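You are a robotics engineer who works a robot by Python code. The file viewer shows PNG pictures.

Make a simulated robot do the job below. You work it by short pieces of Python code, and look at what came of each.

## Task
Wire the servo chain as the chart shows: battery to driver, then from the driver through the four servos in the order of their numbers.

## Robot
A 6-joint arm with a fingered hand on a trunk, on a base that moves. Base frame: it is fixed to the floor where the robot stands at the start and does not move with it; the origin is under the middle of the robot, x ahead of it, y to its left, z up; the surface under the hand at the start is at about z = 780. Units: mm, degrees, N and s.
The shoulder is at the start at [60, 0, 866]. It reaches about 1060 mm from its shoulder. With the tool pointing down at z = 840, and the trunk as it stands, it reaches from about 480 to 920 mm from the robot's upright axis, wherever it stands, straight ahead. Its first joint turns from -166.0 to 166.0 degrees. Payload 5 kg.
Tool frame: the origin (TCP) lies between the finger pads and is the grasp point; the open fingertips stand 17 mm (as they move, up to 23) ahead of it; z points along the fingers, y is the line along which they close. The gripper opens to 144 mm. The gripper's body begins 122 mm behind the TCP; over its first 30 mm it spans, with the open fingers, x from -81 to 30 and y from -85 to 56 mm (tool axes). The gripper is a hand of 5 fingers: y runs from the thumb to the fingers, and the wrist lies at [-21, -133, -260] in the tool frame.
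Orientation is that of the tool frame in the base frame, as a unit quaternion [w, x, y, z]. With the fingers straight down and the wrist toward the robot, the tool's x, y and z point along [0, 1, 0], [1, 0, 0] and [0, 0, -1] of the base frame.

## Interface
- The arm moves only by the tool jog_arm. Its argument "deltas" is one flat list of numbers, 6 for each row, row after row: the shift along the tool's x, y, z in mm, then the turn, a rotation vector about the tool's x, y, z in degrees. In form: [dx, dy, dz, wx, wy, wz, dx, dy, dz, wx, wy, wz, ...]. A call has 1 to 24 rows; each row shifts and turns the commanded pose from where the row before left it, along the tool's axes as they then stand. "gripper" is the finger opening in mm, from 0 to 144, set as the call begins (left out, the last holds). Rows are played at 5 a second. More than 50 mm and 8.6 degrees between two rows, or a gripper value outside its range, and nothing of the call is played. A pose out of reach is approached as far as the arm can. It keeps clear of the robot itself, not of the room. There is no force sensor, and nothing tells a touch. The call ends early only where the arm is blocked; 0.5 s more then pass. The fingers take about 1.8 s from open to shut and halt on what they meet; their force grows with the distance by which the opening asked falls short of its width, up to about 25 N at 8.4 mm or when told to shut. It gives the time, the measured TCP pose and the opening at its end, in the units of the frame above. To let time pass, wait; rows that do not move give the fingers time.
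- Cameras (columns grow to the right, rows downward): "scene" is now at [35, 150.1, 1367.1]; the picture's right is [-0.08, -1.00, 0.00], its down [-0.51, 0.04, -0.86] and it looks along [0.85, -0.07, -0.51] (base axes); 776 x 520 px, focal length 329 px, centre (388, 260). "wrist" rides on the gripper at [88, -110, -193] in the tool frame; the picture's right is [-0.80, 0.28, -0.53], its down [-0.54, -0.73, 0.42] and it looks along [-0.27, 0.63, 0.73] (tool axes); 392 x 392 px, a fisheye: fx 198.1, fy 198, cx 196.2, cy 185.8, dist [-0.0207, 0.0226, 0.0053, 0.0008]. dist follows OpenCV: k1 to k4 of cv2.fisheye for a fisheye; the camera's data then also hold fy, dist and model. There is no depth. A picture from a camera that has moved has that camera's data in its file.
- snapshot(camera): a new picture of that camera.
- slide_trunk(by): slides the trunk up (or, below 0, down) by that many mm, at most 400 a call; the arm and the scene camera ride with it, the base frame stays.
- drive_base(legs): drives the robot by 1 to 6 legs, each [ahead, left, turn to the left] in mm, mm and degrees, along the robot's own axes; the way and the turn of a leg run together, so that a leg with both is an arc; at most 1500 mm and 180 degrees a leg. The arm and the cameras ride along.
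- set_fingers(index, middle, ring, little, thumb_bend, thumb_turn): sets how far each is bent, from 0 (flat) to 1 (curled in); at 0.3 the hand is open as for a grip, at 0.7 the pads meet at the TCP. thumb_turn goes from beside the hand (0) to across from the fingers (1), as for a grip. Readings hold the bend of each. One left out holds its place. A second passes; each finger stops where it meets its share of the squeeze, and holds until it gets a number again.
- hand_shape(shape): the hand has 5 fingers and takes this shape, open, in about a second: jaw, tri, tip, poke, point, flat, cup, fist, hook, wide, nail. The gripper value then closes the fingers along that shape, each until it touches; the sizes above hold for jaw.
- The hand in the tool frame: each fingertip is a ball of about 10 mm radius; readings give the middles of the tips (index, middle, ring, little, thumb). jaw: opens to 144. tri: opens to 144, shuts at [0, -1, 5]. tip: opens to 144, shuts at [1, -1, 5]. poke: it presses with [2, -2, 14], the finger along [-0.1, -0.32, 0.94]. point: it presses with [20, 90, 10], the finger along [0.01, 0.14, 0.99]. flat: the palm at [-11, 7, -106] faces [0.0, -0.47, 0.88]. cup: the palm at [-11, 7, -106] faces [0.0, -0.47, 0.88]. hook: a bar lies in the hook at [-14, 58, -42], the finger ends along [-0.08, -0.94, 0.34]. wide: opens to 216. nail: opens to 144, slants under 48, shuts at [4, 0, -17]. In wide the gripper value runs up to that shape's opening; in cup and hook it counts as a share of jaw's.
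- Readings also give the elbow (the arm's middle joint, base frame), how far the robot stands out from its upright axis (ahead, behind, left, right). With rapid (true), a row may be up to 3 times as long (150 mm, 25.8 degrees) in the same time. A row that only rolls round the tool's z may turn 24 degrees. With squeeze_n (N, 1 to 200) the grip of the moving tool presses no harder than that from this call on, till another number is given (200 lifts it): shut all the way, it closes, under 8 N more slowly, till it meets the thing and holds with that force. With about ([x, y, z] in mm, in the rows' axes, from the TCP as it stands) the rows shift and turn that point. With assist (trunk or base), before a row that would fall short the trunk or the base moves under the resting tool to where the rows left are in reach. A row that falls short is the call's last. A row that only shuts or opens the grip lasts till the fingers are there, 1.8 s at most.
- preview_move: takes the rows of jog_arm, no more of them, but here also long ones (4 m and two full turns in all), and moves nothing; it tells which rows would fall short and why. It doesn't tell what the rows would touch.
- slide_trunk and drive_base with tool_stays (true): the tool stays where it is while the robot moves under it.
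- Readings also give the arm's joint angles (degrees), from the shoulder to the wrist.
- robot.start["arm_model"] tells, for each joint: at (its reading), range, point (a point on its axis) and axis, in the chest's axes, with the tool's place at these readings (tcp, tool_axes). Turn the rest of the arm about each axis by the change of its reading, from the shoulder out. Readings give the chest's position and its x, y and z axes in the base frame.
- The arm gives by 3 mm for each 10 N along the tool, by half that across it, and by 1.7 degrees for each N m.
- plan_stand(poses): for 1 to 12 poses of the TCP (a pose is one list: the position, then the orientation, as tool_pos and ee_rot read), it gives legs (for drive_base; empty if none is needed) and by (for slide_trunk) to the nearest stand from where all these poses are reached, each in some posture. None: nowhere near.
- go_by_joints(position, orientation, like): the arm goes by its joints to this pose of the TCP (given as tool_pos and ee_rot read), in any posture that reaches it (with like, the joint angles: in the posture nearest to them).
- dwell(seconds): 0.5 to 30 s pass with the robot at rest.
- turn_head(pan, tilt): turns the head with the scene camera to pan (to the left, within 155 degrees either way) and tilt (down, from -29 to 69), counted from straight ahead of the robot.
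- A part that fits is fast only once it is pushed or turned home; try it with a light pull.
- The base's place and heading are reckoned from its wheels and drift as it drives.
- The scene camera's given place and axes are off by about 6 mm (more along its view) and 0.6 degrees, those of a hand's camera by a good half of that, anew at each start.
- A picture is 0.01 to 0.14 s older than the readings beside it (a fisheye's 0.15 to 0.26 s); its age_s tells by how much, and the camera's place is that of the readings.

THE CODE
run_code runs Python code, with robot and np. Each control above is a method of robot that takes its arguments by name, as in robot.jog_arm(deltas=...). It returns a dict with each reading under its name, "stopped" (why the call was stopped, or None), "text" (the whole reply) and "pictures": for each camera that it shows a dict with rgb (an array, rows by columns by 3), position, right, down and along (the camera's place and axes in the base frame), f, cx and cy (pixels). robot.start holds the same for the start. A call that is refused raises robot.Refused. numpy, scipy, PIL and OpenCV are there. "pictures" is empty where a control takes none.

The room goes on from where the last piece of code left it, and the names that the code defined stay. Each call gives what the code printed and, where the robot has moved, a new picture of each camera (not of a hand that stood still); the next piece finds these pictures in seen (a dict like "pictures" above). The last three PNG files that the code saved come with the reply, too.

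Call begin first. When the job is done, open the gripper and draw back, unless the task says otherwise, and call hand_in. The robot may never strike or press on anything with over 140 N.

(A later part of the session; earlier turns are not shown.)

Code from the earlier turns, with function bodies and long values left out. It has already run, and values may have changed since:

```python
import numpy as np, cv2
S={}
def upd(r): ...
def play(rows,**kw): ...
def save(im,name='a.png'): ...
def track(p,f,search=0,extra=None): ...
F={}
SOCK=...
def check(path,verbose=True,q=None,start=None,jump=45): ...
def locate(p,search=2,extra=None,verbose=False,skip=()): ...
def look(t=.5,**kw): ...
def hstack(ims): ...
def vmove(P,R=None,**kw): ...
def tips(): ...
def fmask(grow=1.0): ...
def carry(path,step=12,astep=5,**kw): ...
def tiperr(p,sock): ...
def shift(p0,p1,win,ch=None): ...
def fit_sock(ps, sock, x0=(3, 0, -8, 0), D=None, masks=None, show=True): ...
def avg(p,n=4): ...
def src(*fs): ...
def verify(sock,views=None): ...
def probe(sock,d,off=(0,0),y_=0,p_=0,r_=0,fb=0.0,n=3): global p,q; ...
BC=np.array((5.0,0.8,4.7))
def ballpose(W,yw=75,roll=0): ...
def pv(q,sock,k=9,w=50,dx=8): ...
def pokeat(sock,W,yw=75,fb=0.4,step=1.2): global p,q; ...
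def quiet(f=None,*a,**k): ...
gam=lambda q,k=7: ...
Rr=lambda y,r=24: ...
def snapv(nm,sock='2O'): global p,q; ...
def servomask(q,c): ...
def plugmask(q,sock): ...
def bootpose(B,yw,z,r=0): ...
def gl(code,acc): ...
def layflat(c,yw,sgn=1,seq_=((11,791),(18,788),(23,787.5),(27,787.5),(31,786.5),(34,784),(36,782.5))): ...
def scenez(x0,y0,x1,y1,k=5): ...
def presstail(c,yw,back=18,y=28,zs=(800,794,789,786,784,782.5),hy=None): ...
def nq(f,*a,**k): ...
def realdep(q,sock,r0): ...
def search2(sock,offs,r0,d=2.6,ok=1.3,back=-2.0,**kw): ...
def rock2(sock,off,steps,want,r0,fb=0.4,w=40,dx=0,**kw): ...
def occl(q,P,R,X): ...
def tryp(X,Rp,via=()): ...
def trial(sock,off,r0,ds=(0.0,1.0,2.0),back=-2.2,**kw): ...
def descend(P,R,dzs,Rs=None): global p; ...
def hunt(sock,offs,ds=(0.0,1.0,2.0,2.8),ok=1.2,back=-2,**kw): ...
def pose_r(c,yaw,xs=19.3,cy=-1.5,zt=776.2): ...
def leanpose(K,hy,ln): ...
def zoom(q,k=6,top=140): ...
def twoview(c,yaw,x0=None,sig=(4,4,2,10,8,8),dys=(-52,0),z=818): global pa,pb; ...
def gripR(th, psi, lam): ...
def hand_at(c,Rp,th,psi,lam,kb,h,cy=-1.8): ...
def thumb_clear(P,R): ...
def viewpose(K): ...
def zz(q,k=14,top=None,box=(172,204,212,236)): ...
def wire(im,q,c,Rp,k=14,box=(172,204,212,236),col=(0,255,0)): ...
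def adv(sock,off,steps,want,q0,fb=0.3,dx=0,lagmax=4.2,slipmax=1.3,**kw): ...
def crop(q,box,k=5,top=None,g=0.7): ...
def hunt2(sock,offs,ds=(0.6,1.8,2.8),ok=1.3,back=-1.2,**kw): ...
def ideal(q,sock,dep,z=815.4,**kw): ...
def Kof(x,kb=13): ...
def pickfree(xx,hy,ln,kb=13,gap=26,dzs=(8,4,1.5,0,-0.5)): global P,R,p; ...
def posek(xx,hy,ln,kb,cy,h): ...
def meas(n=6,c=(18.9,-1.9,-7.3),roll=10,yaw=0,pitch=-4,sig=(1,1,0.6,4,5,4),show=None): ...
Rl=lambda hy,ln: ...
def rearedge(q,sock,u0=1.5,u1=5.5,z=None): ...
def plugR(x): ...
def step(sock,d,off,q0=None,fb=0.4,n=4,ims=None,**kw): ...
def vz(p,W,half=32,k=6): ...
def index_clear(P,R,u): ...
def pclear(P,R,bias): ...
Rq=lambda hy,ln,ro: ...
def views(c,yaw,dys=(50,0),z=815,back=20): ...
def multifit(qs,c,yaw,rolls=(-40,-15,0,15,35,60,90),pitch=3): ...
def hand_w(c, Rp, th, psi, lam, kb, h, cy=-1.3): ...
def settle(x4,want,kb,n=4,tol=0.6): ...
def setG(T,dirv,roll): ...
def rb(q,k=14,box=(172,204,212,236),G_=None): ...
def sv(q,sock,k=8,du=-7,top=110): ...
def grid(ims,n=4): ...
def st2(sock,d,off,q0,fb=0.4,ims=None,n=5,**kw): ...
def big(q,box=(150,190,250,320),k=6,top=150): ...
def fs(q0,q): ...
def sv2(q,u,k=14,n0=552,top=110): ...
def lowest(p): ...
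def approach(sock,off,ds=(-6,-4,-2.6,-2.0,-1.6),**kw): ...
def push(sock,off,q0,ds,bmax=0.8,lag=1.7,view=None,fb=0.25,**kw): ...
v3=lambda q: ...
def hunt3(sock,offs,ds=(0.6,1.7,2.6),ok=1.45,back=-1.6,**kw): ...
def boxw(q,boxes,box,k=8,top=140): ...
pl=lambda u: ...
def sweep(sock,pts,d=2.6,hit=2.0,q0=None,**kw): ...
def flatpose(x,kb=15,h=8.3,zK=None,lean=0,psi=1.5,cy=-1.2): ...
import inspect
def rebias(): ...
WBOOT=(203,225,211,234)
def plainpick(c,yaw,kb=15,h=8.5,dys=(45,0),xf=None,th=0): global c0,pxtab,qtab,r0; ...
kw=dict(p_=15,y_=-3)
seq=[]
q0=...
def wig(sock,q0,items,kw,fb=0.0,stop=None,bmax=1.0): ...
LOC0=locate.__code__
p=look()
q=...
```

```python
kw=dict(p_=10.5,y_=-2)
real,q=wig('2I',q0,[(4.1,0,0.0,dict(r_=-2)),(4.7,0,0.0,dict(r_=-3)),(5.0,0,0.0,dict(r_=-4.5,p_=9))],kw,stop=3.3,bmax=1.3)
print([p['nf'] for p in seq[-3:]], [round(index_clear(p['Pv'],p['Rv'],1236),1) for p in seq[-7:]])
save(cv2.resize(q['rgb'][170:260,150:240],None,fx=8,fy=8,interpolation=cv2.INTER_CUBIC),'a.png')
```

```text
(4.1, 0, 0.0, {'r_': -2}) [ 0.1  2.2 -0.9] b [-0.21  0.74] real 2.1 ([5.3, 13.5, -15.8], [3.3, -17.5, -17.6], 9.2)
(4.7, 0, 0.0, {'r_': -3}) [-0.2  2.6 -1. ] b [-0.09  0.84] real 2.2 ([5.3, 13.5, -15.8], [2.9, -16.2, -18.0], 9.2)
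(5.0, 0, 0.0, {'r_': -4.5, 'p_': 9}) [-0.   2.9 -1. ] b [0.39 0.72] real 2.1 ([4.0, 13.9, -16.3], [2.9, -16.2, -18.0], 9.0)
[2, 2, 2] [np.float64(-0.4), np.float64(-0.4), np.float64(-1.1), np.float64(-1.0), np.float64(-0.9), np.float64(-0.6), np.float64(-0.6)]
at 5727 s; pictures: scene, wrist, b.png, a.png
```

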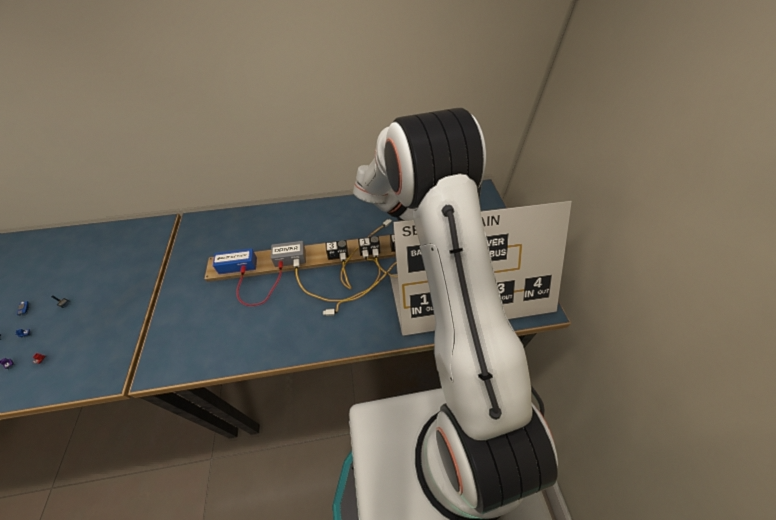

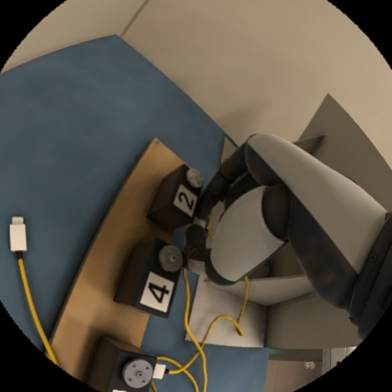

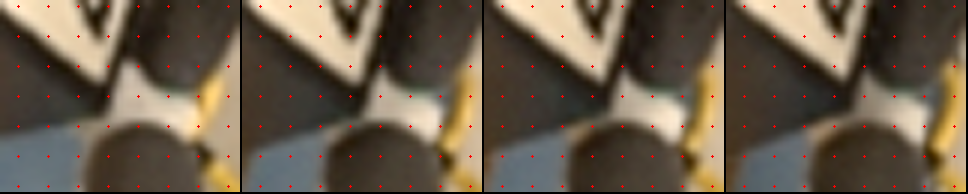

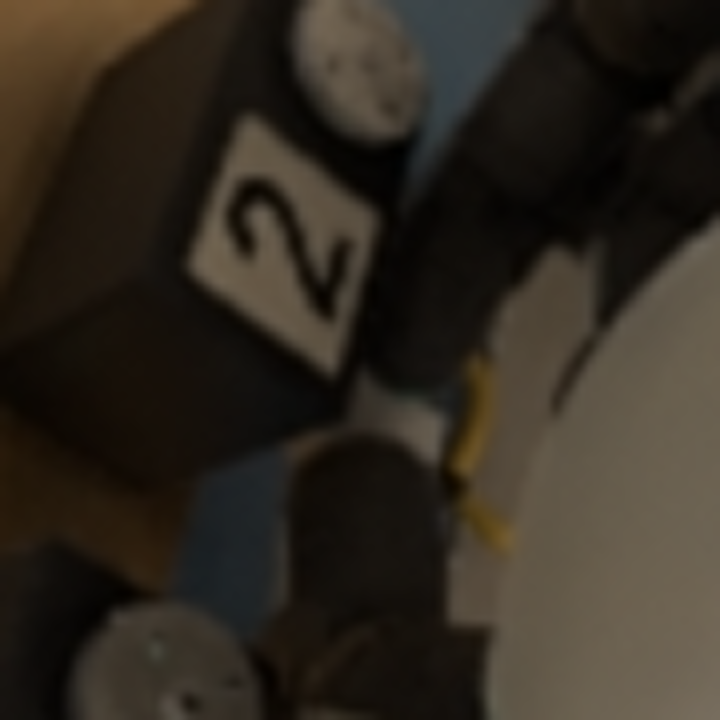

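```python
with quiet():
    probe('2I',4.4,off=(0,0),n=1,p_=9,y_=-2,r_=-4.5)
    play([[0]*6]*2,gripper=0,squeeze_n=4.5)
print(tips())
real,q=wig('2I',q0,[(4.4,0,0.0,dict(r_=-7,p_=7.5)),(4.5,0,0.0,dict(r_=-9.5,p_=6,y_=-1.5)),(4.5,0,0.0,dict(r_=-12,p_=4,y_=-1))],kw,bmax=2.2)
print([p['nf'] for p in seq[-3:]], [round(index_clear(p['Pv'],p['Rv'],1236),1) for p in seq[-3:]])
save(hstack([pv(q,'2I',dx=0,w=50,k=9),zz(q,top=90,k=12)]),'a.png')
```

```text
([5.1, 13.9, -15.9], [3.5, -17.0, -18.1], 8.3)
(4.4, 0, 0.0, {'r_': -7, 'p_': 7.5}) [-0.6  3.5 -1. ] b [0.19 0.94] real 2.8 ([5.0, 13.1, -15.0], [3.5, -17.0, -18.1], 8.4)
(4.5, 0, 0.0, {'r_': -9.5, 'p_': 6, 'y_': -1.5}) [-0.2  3.5 -1.1] b [0.15 0.95] real 2.8 ([5.0, 13.1, -15.0], [3.5, -17.0, -18.1], 8.5)
(4.5, 0, 0.0, {'r_': -12, 'p_': 4, 'y_': -1}) [-0.2  3.7 -1.1] b [0.12 1.03] real 3.1 ([5.0, 13.1, -15.0], [3.5, -17.0, -18.1], 8.4)
[2, 2, 2] [np.float64(0.2), np.float64(0.3), np.float64(0.8)]
at 5733 s; pictures: scene, wrist, b.png, a.png
```

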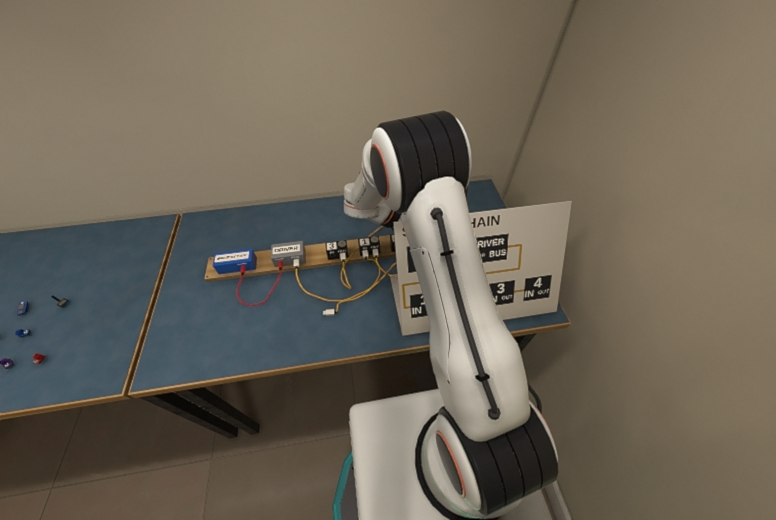

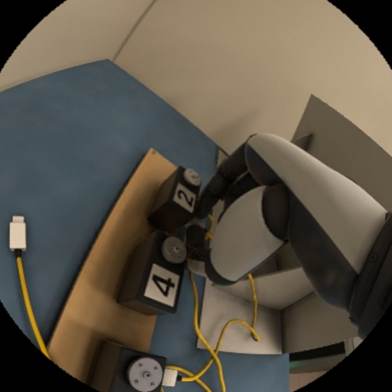

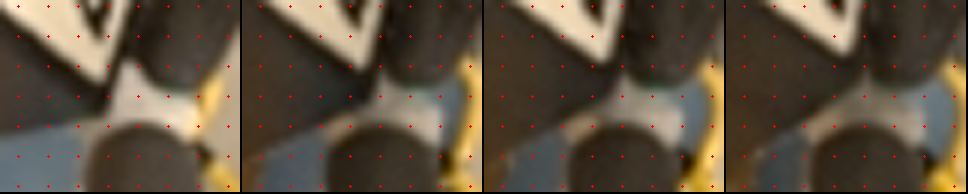

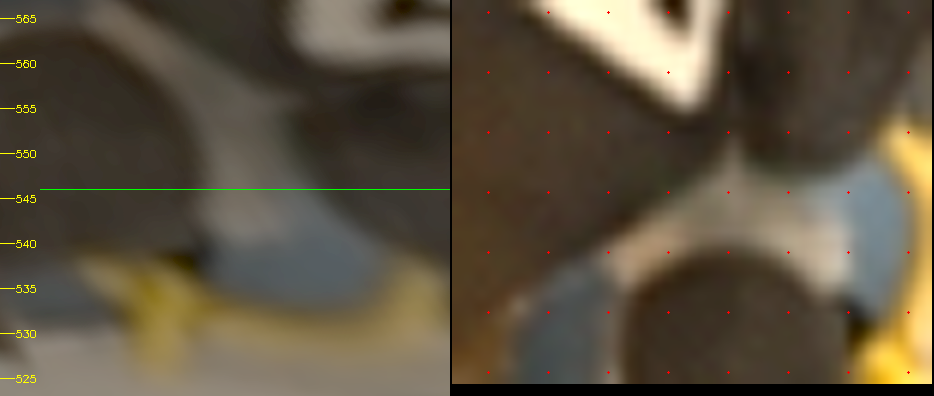

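```python
kw=dict(p_=2,y_=0,r_=-14)
real,q=wig('2I',q0,[(4.6,0,0.2)],kw,bmax=2.2)
with quiet(): play([[0]*6]*2,gripper=0,squeeze_n=10)
real,q=wig('2I',q0,[(5.2,0,0.2)],kw,bmax=2.2)
with quiet(): play([[0]*6]*2,gripper=0,squeeze_n=17)
q1=avg(look(),5); print(tips(),shift(q0,q1,WBOOT).round(2))
real,q=wig('2I',q0,[(6.2,0,0.2),(7.2,0,0.2),(8.0,0,0.2,dict(r_=-13))],kw,bmax=2.4)
print([p['nf'] for p in seq[-5:]], [round(index_clear(p['Pv'],p['Rv'],1236),1) for p in seq[-5:]])
save(hstack([pv(q1,'2I',dx=0,w=50,k=9),pv(q,'2I',dx=0,w=50,k=9),zz(q,top=90,k=12)]),'a.png')
```

```text
(4.6, 0, 0.2) [-0.3  3.6 -1.3] b [-0.86  1.42] real 3.7 ([5.0, 13.1, -15.0], [3.8, -16.9, -18.2], 8.5)
(5.2, 0, 0.2) [ 0.3  4.  -1.3] b [-0.    0.98] real 3.5 ([4.9, 13.7, -15.5], [2.6, -16.4, -17.6], 8.6)
([4.5, 14.3, -16.0], [2.6, -16.4, -17.6], 8.2) [0.09 0.96]
(6.2, 0, 0.2) [ 0.5  4.8 -1.3] b [0.16 1.  ] real 4.1 ([4.5, 14.3, -16.0], [2.2, -15.9, -17.8], 7.9)
(7.2, 0, 0.2) [ 0.7  5.  -1.1] b [0.74 0.67] real 3.9 ([4.5, 14.3, -16.0], [2.2, -15.9, -17.8], 7.5)
(8.0, 0, 0.2, {'r_': -13}) [ 0.9  5.1 -1. ] b [0.8  0.69] real 3.9 ([4.5, 14.3, -16.0], [2.2, -15.9, -17.8], 7.5)
[2, 2, 2, 2, 2] [np.float64(0.7), np.float64(0.5), np.float64(0.3), np.float64(0.5), np.float64(0.1)]
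at 5740 s; pictures: scene, wrist, b.png, a.png
```

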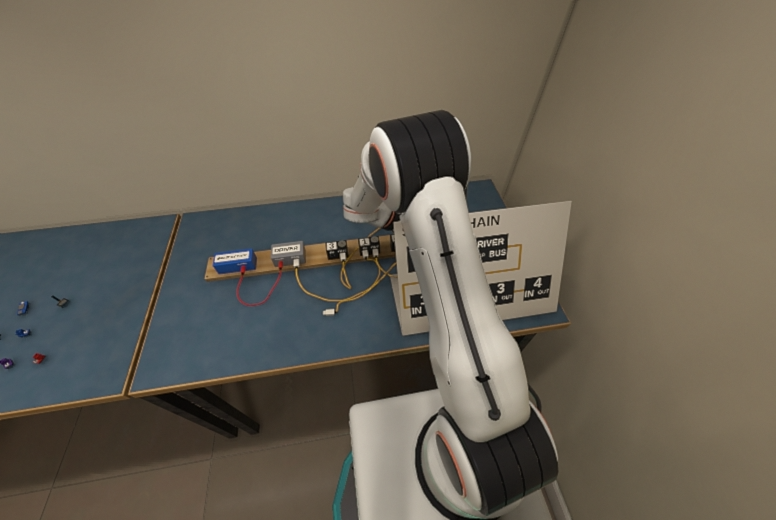

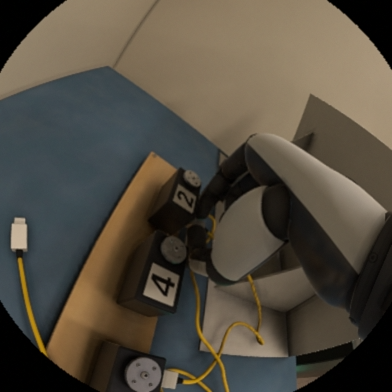

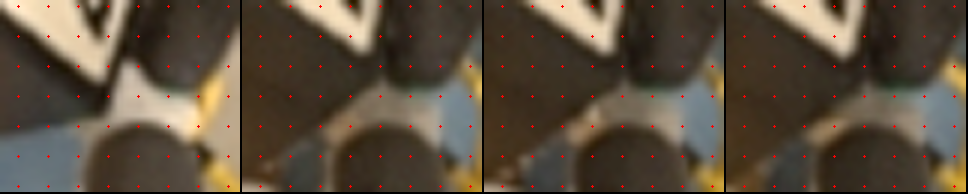

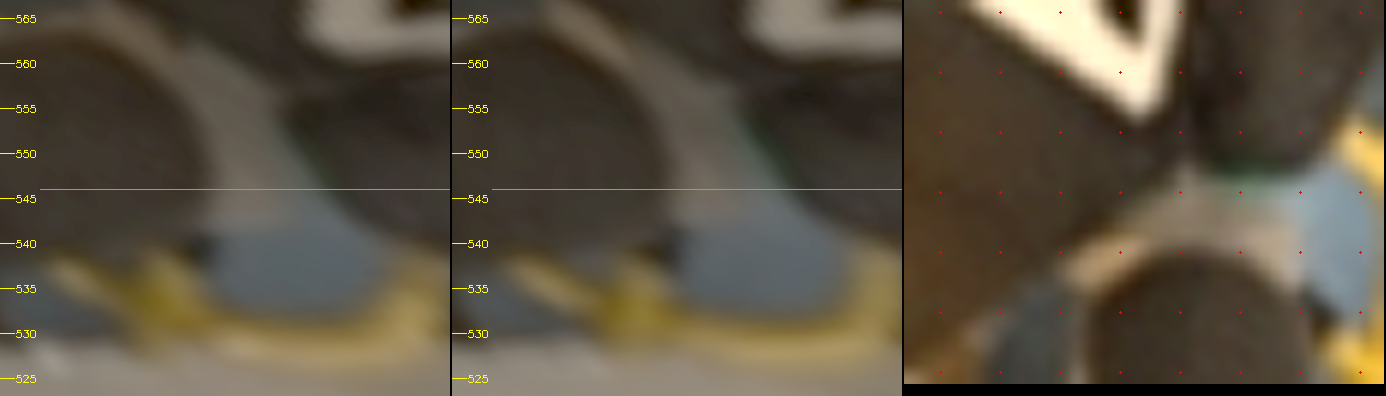

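```python
with quiet(): play([[0]*6]*2,gripper=0,squeeze_n=21)
real,q=wig('2I',q0,[(8.8,-0.2,0.2,dict(r_=-14.5)),(9.6,-0.2,0.2,dict(r_=-13,p_=1)),(10.3,-0.2,0.2,dict(r_=-14.5,p_=1.5))],kw,bmax=2.6,stop=6.5)
print([p['nf'] for p in seq[-3:]], [round(index_clear(p['Pv'],p['Rv'],1236),1) for p in seq[-3:]])
save(hstack([pv(q1,'2I',dx=0,w=50,k=9),pv(q,'2I',dx=0,w=50,k=9),zz(q,top=90,k=12)]),'a.png')
```

```text
(8.8, -0.2, 0.2, {'r_': -14.5}) [ 0.7  5.4 -1. ] b [0.81 0.53] real 4.3 ([4.5, 14.3, -16.0], [2.2, -15.9, -17.8], 7.5)
(9.6, -0.2, 0.2, {'r_': -13, 'p_': 1}) [ 0.5  5.6 -0.5] b [0.6  0.47] real 4.7 ([4.5, 14.3, -16.0], [2.2, -15.9, -17.8], 7.0)
(10.3, -0.2, 0.2, {'r_': -14.5, 'p_': 1.5}) [ 0.6  6.1 -1.2] b [0.5  0.57] real 5.3 ([4.5, 13.9, -15.3], [2.2, -15.9, -17.8], 7.4)
[2, 2, 2] [np.float64(0.8), np.float64(0.6), np.float64(0.5)]
at 5744 s; pictures: scene, wrist, b.png, a.png
```

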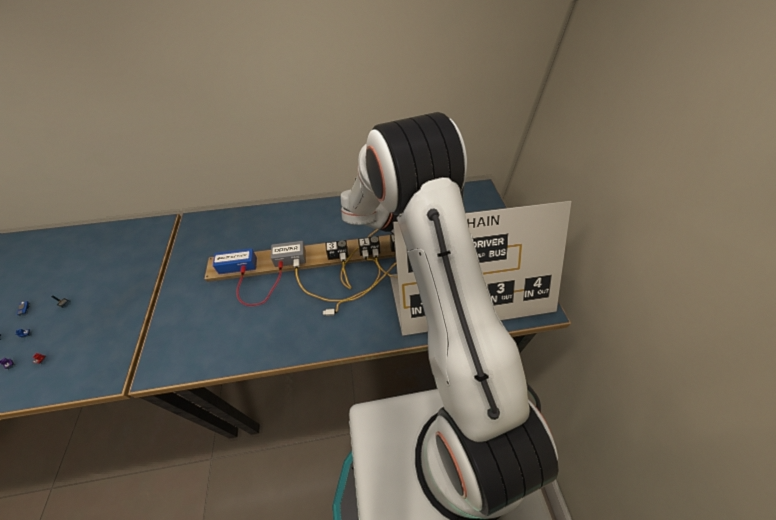

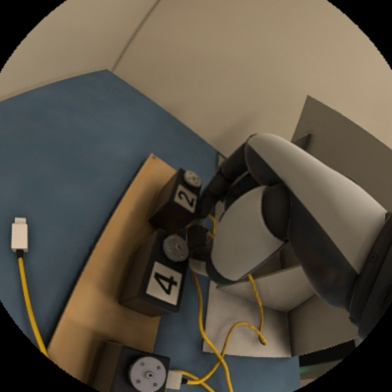

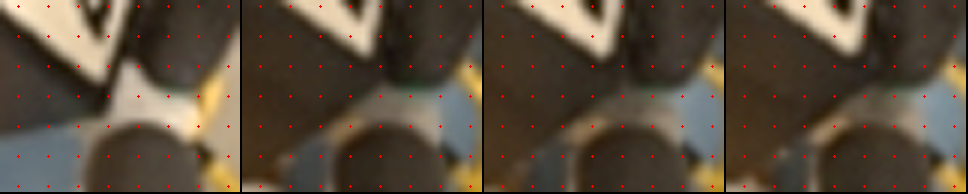

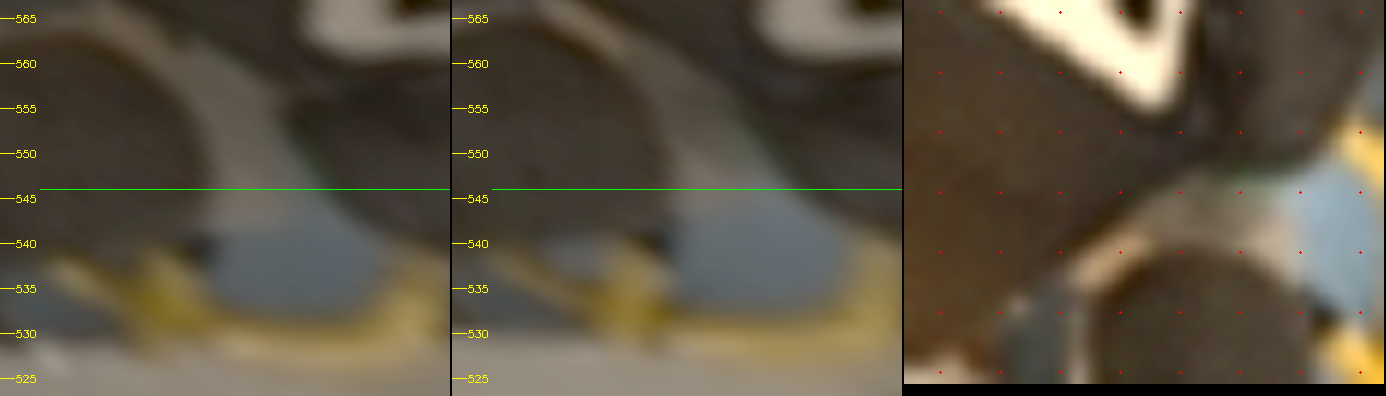

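```python
real,q=wig('2I',q0,[(10.9,-0.3,0.7,dict(r_=-13,p_=1.5)),(11.4,-0.3,0.7,dict(r_=-14.5,p_=2.5)),(11.8,-0.3,0.7,dict(r_=-13,p_=1.5)),(12.0,-0.3,0.5,dict(r_=-14.5,p_=2))],kw,bmax=2.6,stop=6.9)
print([p['nf'] for p in seq[-3:]], [round(index_clear(p['Pv'],p['Rv'],1236),1) for p in seq[-3:]])
save(hstack([pv(q1,'2I',dx=0,w=50,k=9),pv(q,'2I',dx=0,w=50,k=9),zz(q,top=90,k=12)]),'a.png')
```

```text
(10.9, -0.3, 0.7, {'r_': -13, 'p_': 1.5}) [ 0.6  6.4 -0.8] b [0.77 0.55] real 5.4 ([4.5, 13.9, -15.3], [2.3, -14.7, -18.6], 7.4)
(11.4, -0.3, 0.7, {'r_': -14.5, 'p_': 2.5}) [ 0.3  6.7 -0.9] b [0.85 0.63] real 5.5 ([4.5, 13.9, -15.3], [2.3, -14.7, -18.6], 7.4)
(11.8, -0.3, 0.7, {'r_': -13, 'p_': 1.5}) [ 0.1  7.5 -0.4] b [0.8  0.62] real 6.3 ([4.5, 13.9, -15.3], [2.3, -14.7, -18.6], 7.3)
(12.0, -0.3, 0.5, {'r_': -14.5, 'p_': 2}) [ 0.   7.5 -0.6] b [0.74 0.6 ] real 6.4 ([4.5, 13.9, -15.3], [2.3, -14.7, -18.6], 7.0)
[2, 2, 2] [np.float64(1.0), np.float64(1.0), np.float64(1.3)]
at 5748 s; pictures: scene, wrist, b.png, a.png
```

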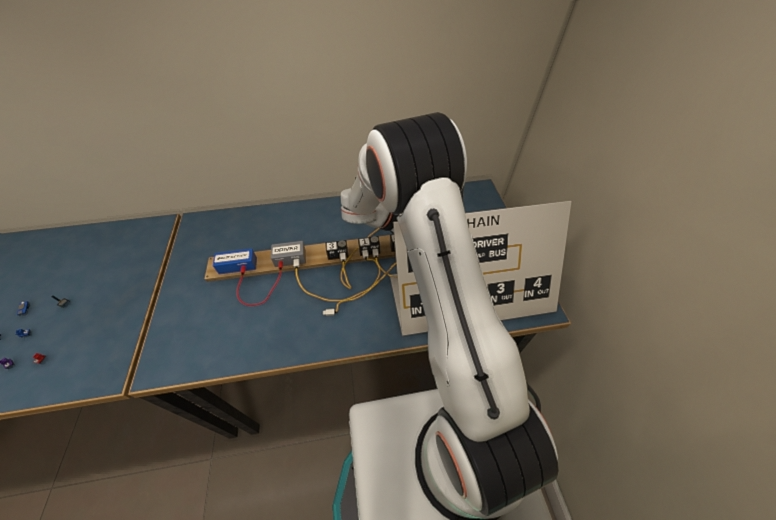

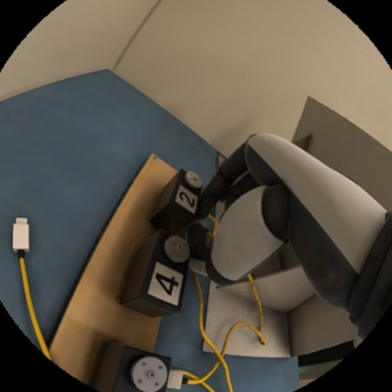

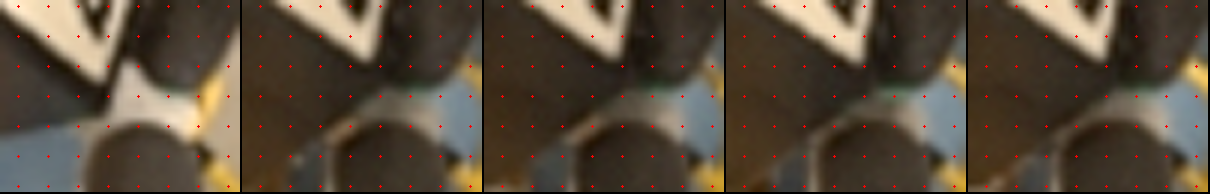

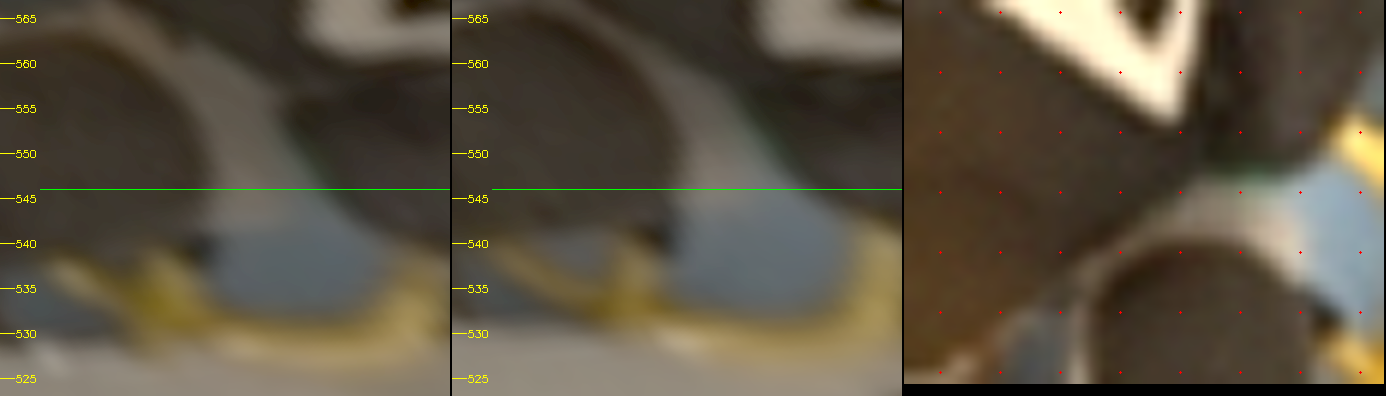

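```python
real,q=wig('2I',q0,[(12.4,-0.3,0.9,dict(r_=-12.5,p_=2)),(12.6,-0.3,0.6,dict(r_=-14,p_=1,y_=1)),(12.8,-0.3,0.9,dict(r_=-12.5,p_=2.5,y_=-1)),(12.8,-0.3,0.6,dict(r_=-13.5,p_=1.5))],kw,bmax=2.6,stop=7.3)
print([p['nf'] for p in seq[-3:]], [round(index_clear(p['Pv'],p['Rv'],1236),1) for p in seq[-3:]])
save(hstack([pv(q1,'2I',dx=0,w=50,k=9),pv(q,'2I',dx=0,w=50,k=9),zz(q,top=90,k=12)]),'a.png')
```

```text
(12.4, -0.3, 0.9, {'r_': -12.5, 'p_': 2}) [ 0.1  7.4 -0.5] b [0.47 0.44] real 6.7 ([4.5, 13.9, -15.3], [3.5, -15.0, -18.3], 7.0)
(12.6, -0.3, 0.6, {'r_': -14, 'p_': 1, 'y_': 1}) [-0.2  7.9 -0.3] b [0.49 0.48] real 7.2 ([4.5, 13.9, -15.3], [2.5, -14.9, -17.8], 7.1)
(12.8, -0.3, 0.9, {'r_': -12.5, 'p_': 2.5, 'y_': -1}) [ 0.5  7.5 -1.4] b [0.49 0.71] real 6.6 ([4.5, 13.9, -15.3], [2.5, -14.9, -17.8], 7.0)
(12.8, -0.3, 0.6, {'r_': -13.5, 'p_': 1.5}) [ 0.3  7.7 -1. ] b [0.49 0.52] real 6.9 ([4.5, 13.9, -15.3], [2.5, -14.9, -17.8], 6.7)
[2, 1, 1] [np.float64(1.2), np.float64(-0.1), np.float64(0.4)]
at 5753 s; pictures: scene, wrist, b.png, a.png
```

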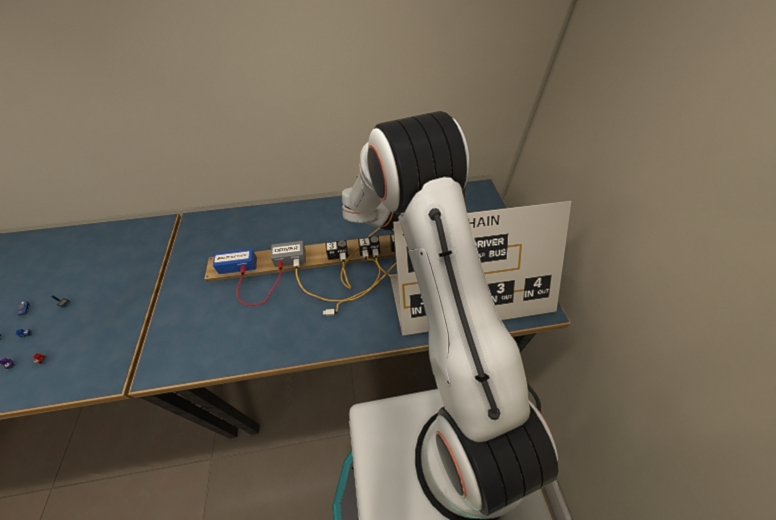

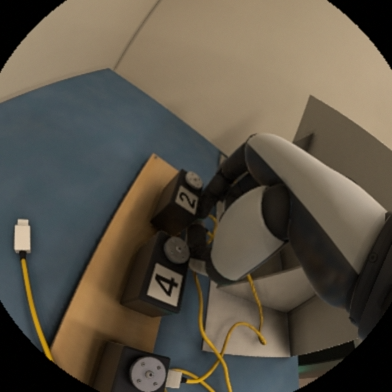

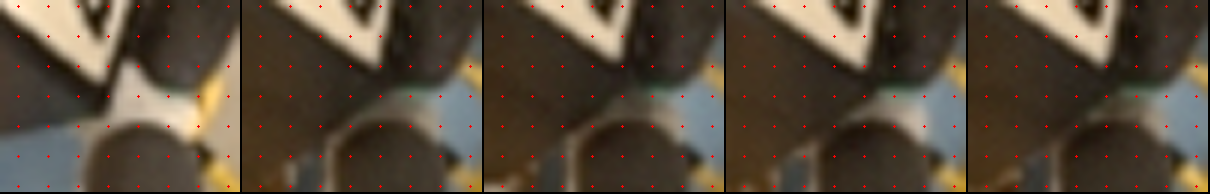

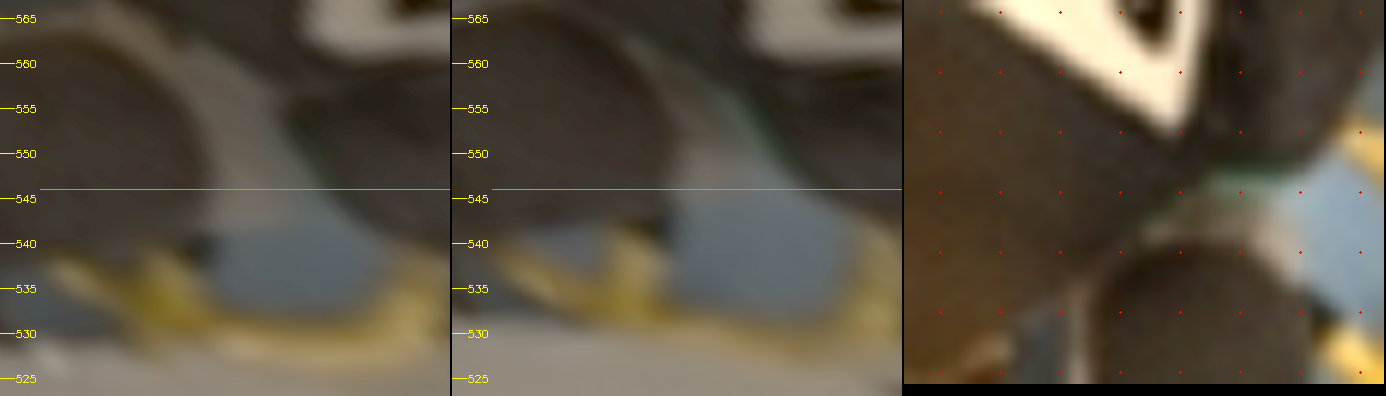

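```python
def release_in(sock,kw,ds=(11,9.6,8.6),oz=0.4):
    ims=[]
    for d in ds:
        with quiet(): e=probe(sock,d,off=(0,oz),n=1,**kw)
    print(e.round(2))
    with quiet():
        play([[0]*6]*2,gripper=0,squeeze_n=6); play([[0]*6]*3,gripper=13,squeeze_n=6)
        P0,R0=S['cmd']; P0=P0+S['bias']
        vmove(P0+[-1,0,0.4],R0,step=1); play([[0]*6]*2,gripper=17,squeeze_n=6)
        vmove(P0+[-2.2,0,0.8],R0,step=1); play([[0]*6]*2,gripper=20,squeeze_n=6)
        p=look()
    print(tips(),(p['Pv']-P0).round(1)); ims.append(pv(avg(p,3),sock,dx=8,w=50,k=7))
    for du,dz in ((-2.8,3),(-3.2,6),(-3.2,10),(-3,16)):
        with quiet(): vmove(P0+[du,0,dz],R0,step=1.5); p=look()
        er=p['Pv']-P0-[du,0,dz]; print(dz,er.round(1),p['nf']); ims.append(pv(avg(p,2),sock,dx=8,w=50,k=7))
        if er[2]<-2.6: break
    save(grid(ims,3),'a.png'); return P0,R0
P0,R0=release_in('2I',dict(p_=1.5,r_=-14))
```

```text
[-0.33  7.8   0.08]
([4.1, 21.5, -16.0], [4.3, -21.7, -17.7], 20.7) [-3.6 -0.8 -0.2]
3 [-0.2 -0.9 -0.8] 2
6 [-1.  -0.4 -1.1] 2
10 [-1.2 -0.5 -0.9] 2
16 [-1.2 -0.1 -1.8] 2
at 5768 s; pictures: scene, wrist, a.png
```

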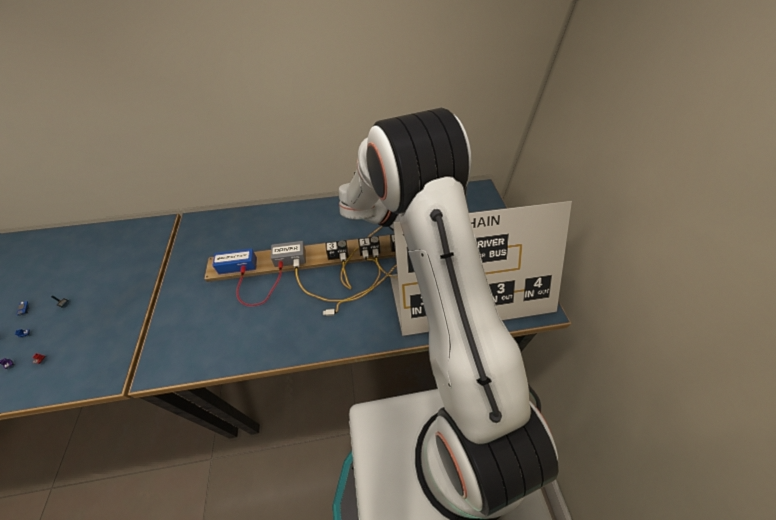

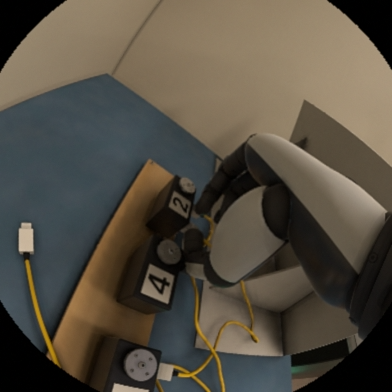

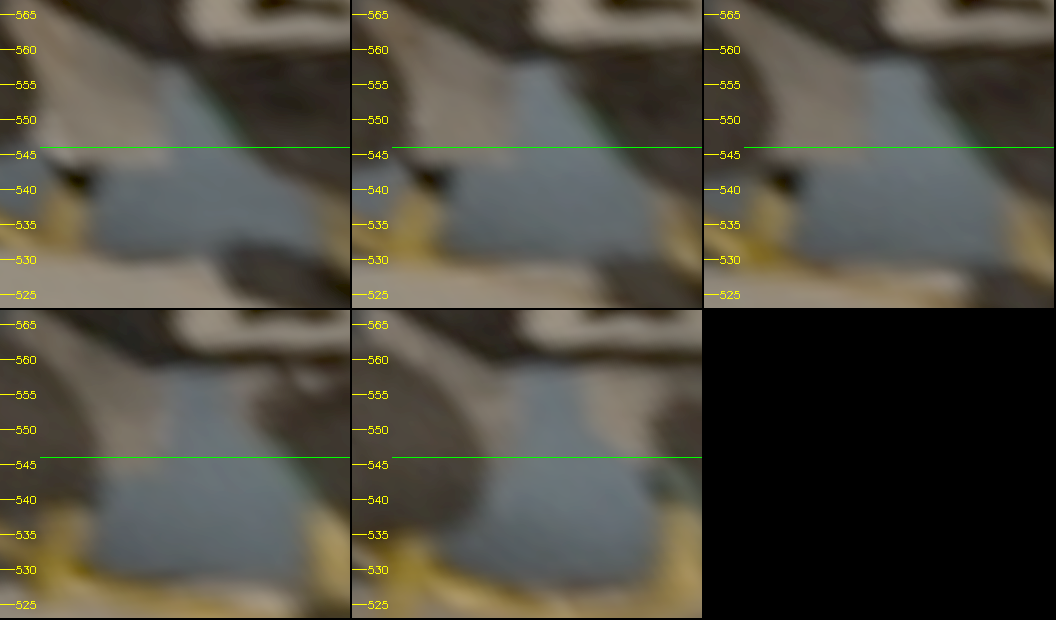

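```python
with quiet(): ok=carry([(P0+[-3,4,32],R0),(np.array([1236,575,872.]),Rl(90,3)),(np.array([1250,595,885.]),Rl(100,0))],step=10)
print(ok); rebias()
if ok:
    x,ps=verify('2I'); print(x)
    x2=fit_sock(ps,'2O',x0=(7,0,0,0),masks=[fmask(2)]*len(ps)); print(x2)
    save(hstack([pv(p_,'2I',dx=15,w=70,k=6) for p_ in ps]),'b.png')
```

```text
True
!! off [  2.6 -14.8   7. ] None
v [1298.63  599.82  885.56] [-0.44 -0.59 -1.19] ([3.3, 20.7, -15.4], [3.2, -22.0, -18.6], 20.7)
!! off [  2.7 -12.6   7. ] None
v [1283.15  600.95  885.22] [-0.13 -0.23 -1.13] ([3.3, 20.7, -15.4], [3.2, -22.0, -18.6], 20.7)
!! off [  0.8 -14.6   7.5] None
v [1344.81  588.59  884.13] [-0.2  -0.4  -1.08] ([3.3, 20.7, -15.4], [3.2, -22.0, -18.6], 20.7)
2I depth 4.15 yaw 1.0 pitch -6.0 roll 0.0 off -0.66 0.42
(array([1235.39250635,  565.16726345,  816.27384984]), array([[-0.0182103 , -0.99983173,  0.00221324],
       [ 0.9943516 , -0.0183419 , -0.10453931],
       [ 0.10456231,  0.00029705,  0.99451829]]), array([ 4.15117213,  1.04918293, -6.0019501 ,  0.01711331, -0.65937166,
        0.42172987]))
2O depth 5.70 yaw 7.0 pitch -2.3 roll 3.0 off -0.23 0.31
(array([1265.92325787,  566.70934134,  816.45476284]), array([[-0.12142571, -0.99097858,  0.05672086],
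       [ 0.99178824, -0.12343942, -0.03344855],
       [ 0.04014839,  0.05219357,  0.99782961]]), array([ 5.698655  ,  6.98004737, -2.3009516 ,  2.99424687, -0.23475888,
        0.30700975]))
at 5777 s; pictures: scene, wrist, a.png, f.png, b.png
```

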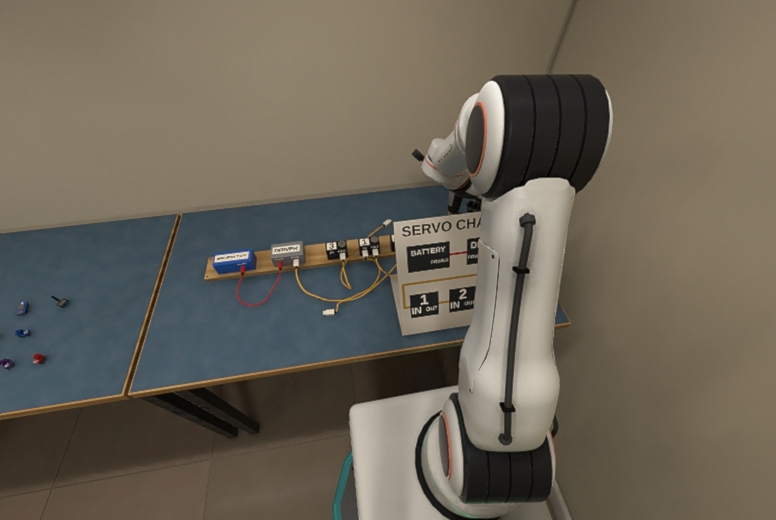

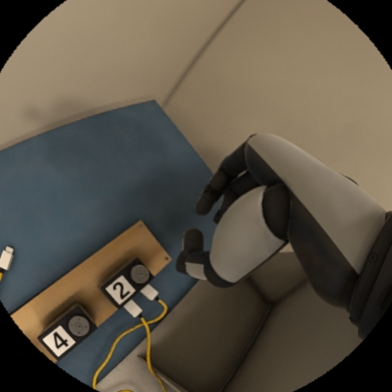

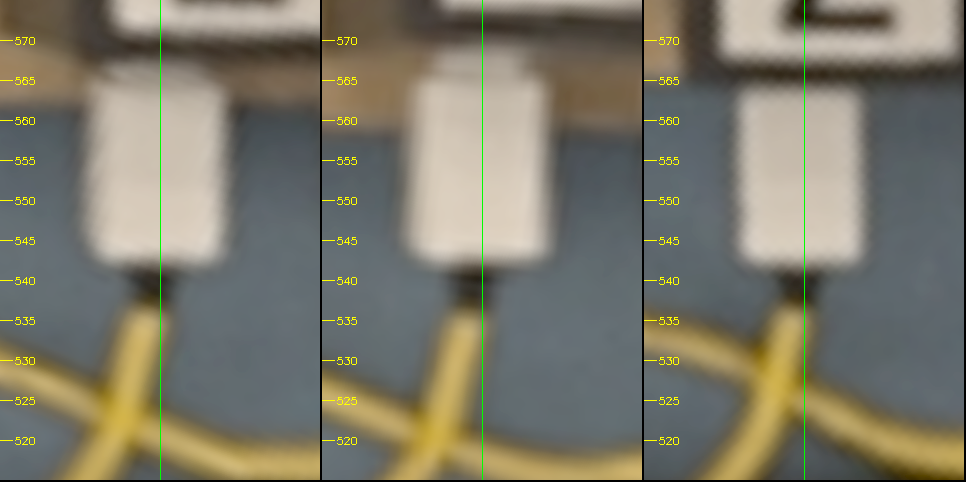

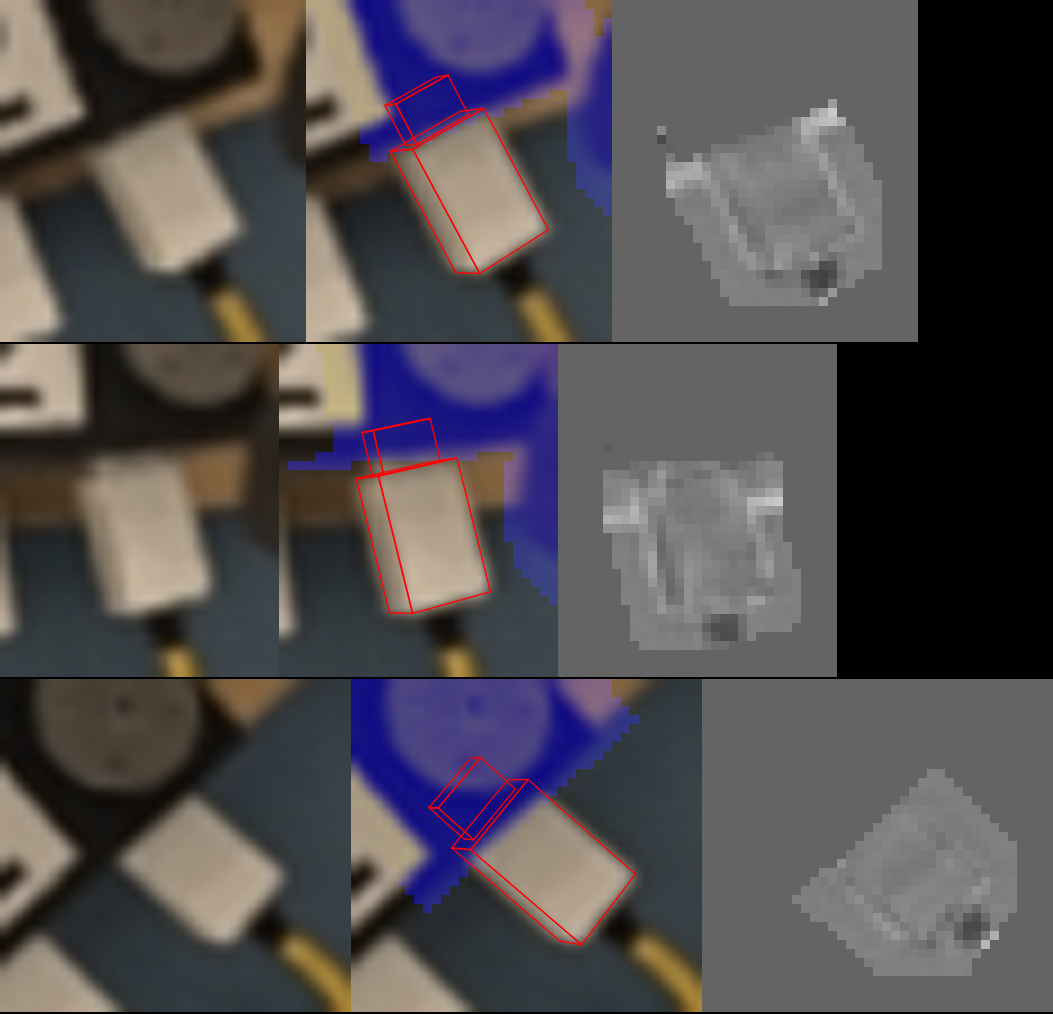

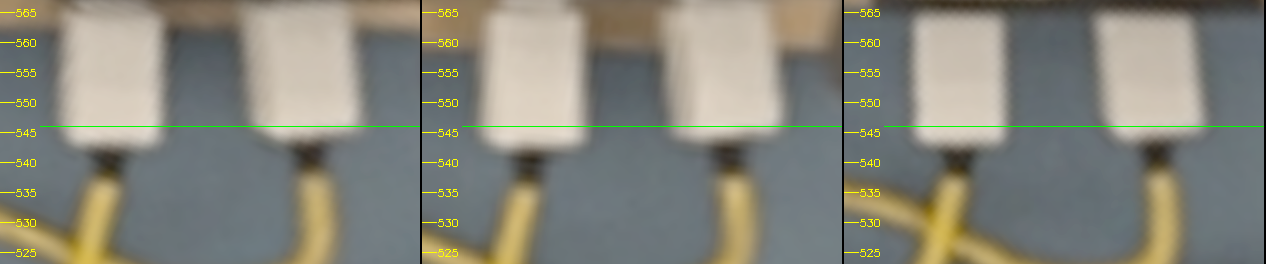

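```python
src(ballpose); src(pokeat); src(pclear); src(upd)
for sk in ('2I','2O'):
    u=SOCK[sk][0]
    for yw in (75,90,105):
        for n_ in (518,536):
            P_,R_=ballpose(np.array([u,n_,815.]),yw)
            print(sk,yw,n_,P_.round(0),R_[:,2].round(2),pclear(P_,R_,S['bias']))
```

```text
def ballpose (W, yw=75, roll=0) :
    R=(yawR(yw)@Rx(roll)); return ((np.array(W,float)-(R@BC)),R)
def pokeat (sock, W, yw=75, fb=0.4, step=1.2) :
    _=ballpose(W,yw); P=_0; R=_1; vmove(P,R,step=step); p=look(); e=(p['Pv']-P); S['bias']=(S['bias']+((fb*np.clip(e,-0.8,0.8))*np.array((1, 0, 1)))); f=np.array(S['r']['fingertips'][0]); q=avg(p,3); print(np.round(W,1),'err',e.round(2),'ball',(p['Pv']+(p['Rv']@(f+(1.3, -0.5, -0.5)))).round(1),f); return e
def pclear (P, R, bias) :
    _=chestb(); c=_0; C=_1; q=np.array(S['r']['joint angles']); _=cur(); P0=_0; R0=_1; P1=(np.array(P,float)-bias); rv=Rot.from_matrix((R0.T@R)).as_rotvec(); n=14; L300:<range(1,(n+1))>; k=next(range(1,(n+1))) else L446; _=ik((P0+(((P1-P0)*k)/n)),(R0@Rot.from_rotvec(((rv*k)/n)).as_matrix()),q,c,C); q=_0; e=_1; goto L300; L446:; L538:<clear(q,P1,R,c,C).items()>; _=next(clear(q,P1,R,c,C).items()) else L594; k=_0; v=_1; if_true (v[0]<25) ->L570; goto L538; L570:<{}>; if_true (k!='table') ->L586; goto L538; L586:<{}>; MAP_ADD; goto L538; L594:<v>; v; v=k; k={}; return (v,k); SWAP; round(e,1); SWAP; v=?; k=?; RERAISE
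def upd (r) :
    S['r']=r; return r
2I 75 518 [1234.  513.  820.] [ 0.  0. -1.] (np.float64(0.0), {'chart': (-3, 'palm')})
2I 75 536 [1234.  531.  820.] [ 0.  0. -1.] (np.float64(0.0), {'board': (21, 'knuckles'), 'chart': (13, 'palm')})
2I 90 518 [1235.  513.  820.] [ 0.  0. -1.] (np.float64(0.0), {'chart': (0, 'palm')})
2I 90 536 [1235.  531.  820.] [ 0.  0. -1.] (np.float64(0.0), {'board': (17, 'knuckles'), 'chart': (15, 'palm')})
2I 105 518 [1237.  513.  820.] [ 0.  0. -1.] (np.float64(0.0), {'chart': (-28, 'wrist')})
2I 105 536 [1237.  531.  820.] [ 0.  0. -1.] (np.float64(0.0), {'board': (12, 'knuckles'), 'chart': (-10, 'wrist')})
2O 75 518 [1264.  513.  820.] [ 0.  0. -1.] (np.float64(0.0), {'chart': (13, 'palm')})
2O 75 536 [1264.  531.  820.] [ 0.  0. -1.] (np.float64(0.0), {'board': (21, 'knuckles')})
2O 90 518 [1265.  513.  820.] [ 0.  0. -1.] (np.float64(0.0), {'chart': (0, 'wrist')})
2O 90 536 [1265.  531.  820.] [ 0.  0. -1.] (np.float64(0.0), {'board': (17, 'knuckles'), 'chart': (17, 'wrist')})
2O 105 518 [1267.  513.  820.] [ 0.  0. -1.] (np.float64(0.0), {'chart': (-28, 'wrist')})
2O 105 536 [1267.  531.  820.] [ 0.  0. -1.] (np.float64(0.0), {'board': (13, 'knuckles'), 'chart': (-10, 'wrist')})
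at 5777 s; pictures: none, as the robot has not moved
```

```python
def bp2(W_,yw=72,ln=7):
    R=Rl(yw,ln); return np.array(W_,float)-R@BC,R
def poke2(sock,W_,yw=72,ln=7,fb=0.4,step=1.2,ims=None):
    P,R=bp2(W_,yw,ln)
    with quiet(): vmove(P,R,step=step); p=look()
    e=p['Pv']-P; S['bias']=S['bias']+fb*np.clip(e,-0.8,0.8)*np.array([1,0,1])
    f=np.array(S['r']['fingertips'][0]); q=avg(p,3)
    print(np.round(W_,1),'err',e.round(2),'ball',(p['Pv']+p['Rv']@(f+[1.3,-0.5,-0.5])).round(1),p['nf'])
    if ims is not None: ims.append(pv(q,sock,dx=0,w=40,k=7))
    return e
print(BC)
for W1 in ((1236,519,860),(1236,519,812.6),(1236,536,815.5),(1266,519,813),(1266,536,815.5)):
    P_,R_=bp2(W1); print(W1,pclear(P_,R_,S['bias']))
with quiet(): ok=carry([(np.array([1290,585,890.]),Rl(85,5))],step=15)
upd(robot.hand_shape(shape='poke')); print(S['r']['fingertips'])
with quiet(): ok=ok and carry([bp2((1245,560,885)),bp2((1236,530,865)),bp2((1236,521,845))],step=10)
rebias(); print(ok)
ims=[]
if ok:
    for z in (836,829,823,818): e=poke2('2I',(1236,520,z),step=3,fb=0.7,ims=ims)
    save(grid(ims,4),'a.png')
```

```text
[5.  0.8 4.7]
(1236, 519, 860) (np.float64(0.0), {'chart': (19, 'palm')})
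(1236, 519, 812.6) (np.float64(0.0), {'chart': (9, 'palm')})
(1236, 536, 815.5) (np.float64(0.0), {'board': (17, 'knuckles')})
(1266, 519, 813) (np.float64(0.0), {})
(1266, 536, 815.5) (np.float64(0.0), {'board': (17, 'knuckles')})
[[3.1, 4.1, 5.0], [-13.1, -5.1, -59.5], [-35.2, -11.1, -74.8], [-55.1, -13.2, -78.9], [18.1, 0.0, -51.2]]
False
at 5783 s; pictures: scene, wrist
```

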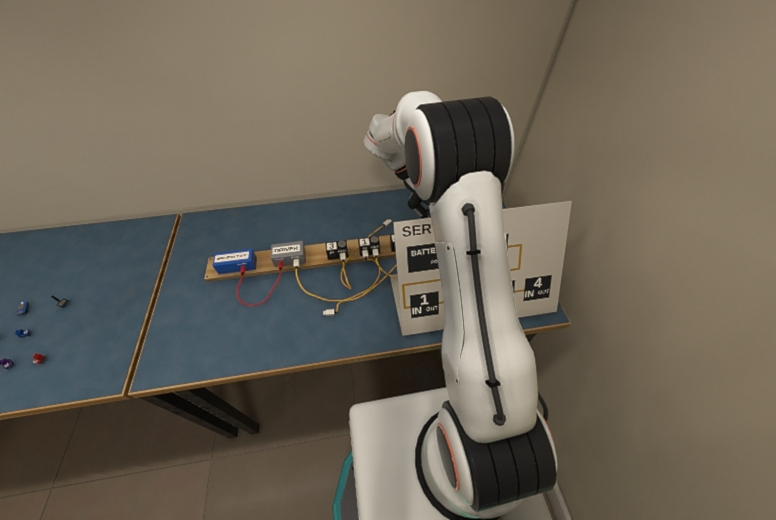

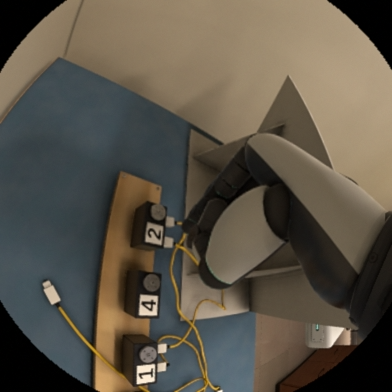

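```python
print(look()['Pv'].round(1),S['bias'].round(1))
for yw,ln in ((72,7),(72,11),(72,14),(62,11),(82,11)):
    print(yw,ln,[pclear(*bp2(W1,yw,ln),S['bias'])[1] for W1 in ((1236,521,845),(1236,520,812.6),(1236,535,815.5))])
src(check)
```

```text
[1242.   558.2  891.1] [  0.9 -11.2   8.4]
72 7 [{'chart': (16, 'palm')}, {'chart': (9, 'palm')}, {'board': (18, 'knuckles'), 'chart': (23, 'palm')}]
72 11 [{'chart': (23, 'knuckles')}, {'board': (22, 'palm'), 'chart': (16, 'palm')}, {'board': (15, 'knuckles')}]
72 14 [{}, {'board': (19, 'palm'), 'chart': (21, 'palm')}, {'board': (13, 'knuckles')}]
62 11 [{'chart': (18, 'knuckles')}, {'board': (21, 'palm'), 'chart': (12, 'knuckles')}, {'board': (16, 'palm'), 'chart': (24, 'knuckles')}]
82 11 [{'chart': (23, 'palm')}, {'board': (21, 'knuckles'), 'chart': (16, 'palm')}, {'board': (13, 'knuckles')}]
def check (path, verbose=True, q=None, start=None, jump=45) :
    _=chestb(); c=_0; C=_1; if_not_none q ->L94; goto L96; L94:; L96:<q>; q=q; if_true start ->L132; start; L132:<cur()>; _=cur(); P0=_0; R0=_1; worst={}; ok=True; L150:<path>; _=next(path) else L1174; P1=_0; R1=_1; P1=np.array(P1,float); rv=Rot.from_matrix((R0.T@R1)).as_rotvec(); n=int(max(1,(np.linalg.norm((P1-P0))/40),(np.degrees(np.linalg.norm(rv))/8))); mj=0; me=0; L562:<range(1,(n+1))>; k=next(range(1,(n+1))) else L976; P=(P0+(((P1-P0)*k)/n)); R=(R0@Rot.from_rotvec(((rv*k)/n)).as_matrix()); _=ik(P,R,q,c,C); q2=_0; e=_1; mj=max(mj,np.abs((q2-q)).max()); me=max(me,e); q=q2; L896:<clear(q,P,R,c,C).items()>; _=next(clear(q,P,R,c,C).items()) else L968; kk=_0; v=_1; if_true (kk not in worst) ->L954; if_true (v[0]<worst[kk][0]) ->L954; goto L896; L954:; worst[kk]=v; goto L896; L968:; np.array(S['r']['joint angles']); goto L562; L976:; if_false verbose ->L1138; print(' ',P1.round(),'q',q[JI].round(),'err',round(me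,1),'jump',round(mj)); L1138:; if_true (me>1) ->L1160; if_false (mj>jump) ->L1164; L1160:; ok=False; L1164:; R0=R1; P0=P1; goto L150; L1174:; if_false ok ->L1264; ok; L1264:; ok=(<RETURN_GENERATOR; L10:<.0>; v=next(.0) else L32; YIELD_VALUE; v[0]; goto L10; L32:; return None; RERAISE>(worst.values()())>5); if_true verbose ->L1294; if_true ok ->L1318; L1294:<min>; print(' ',worst,ok); L1318:<min>; return ok
at 5783 s; pictures: scene, wrist
```

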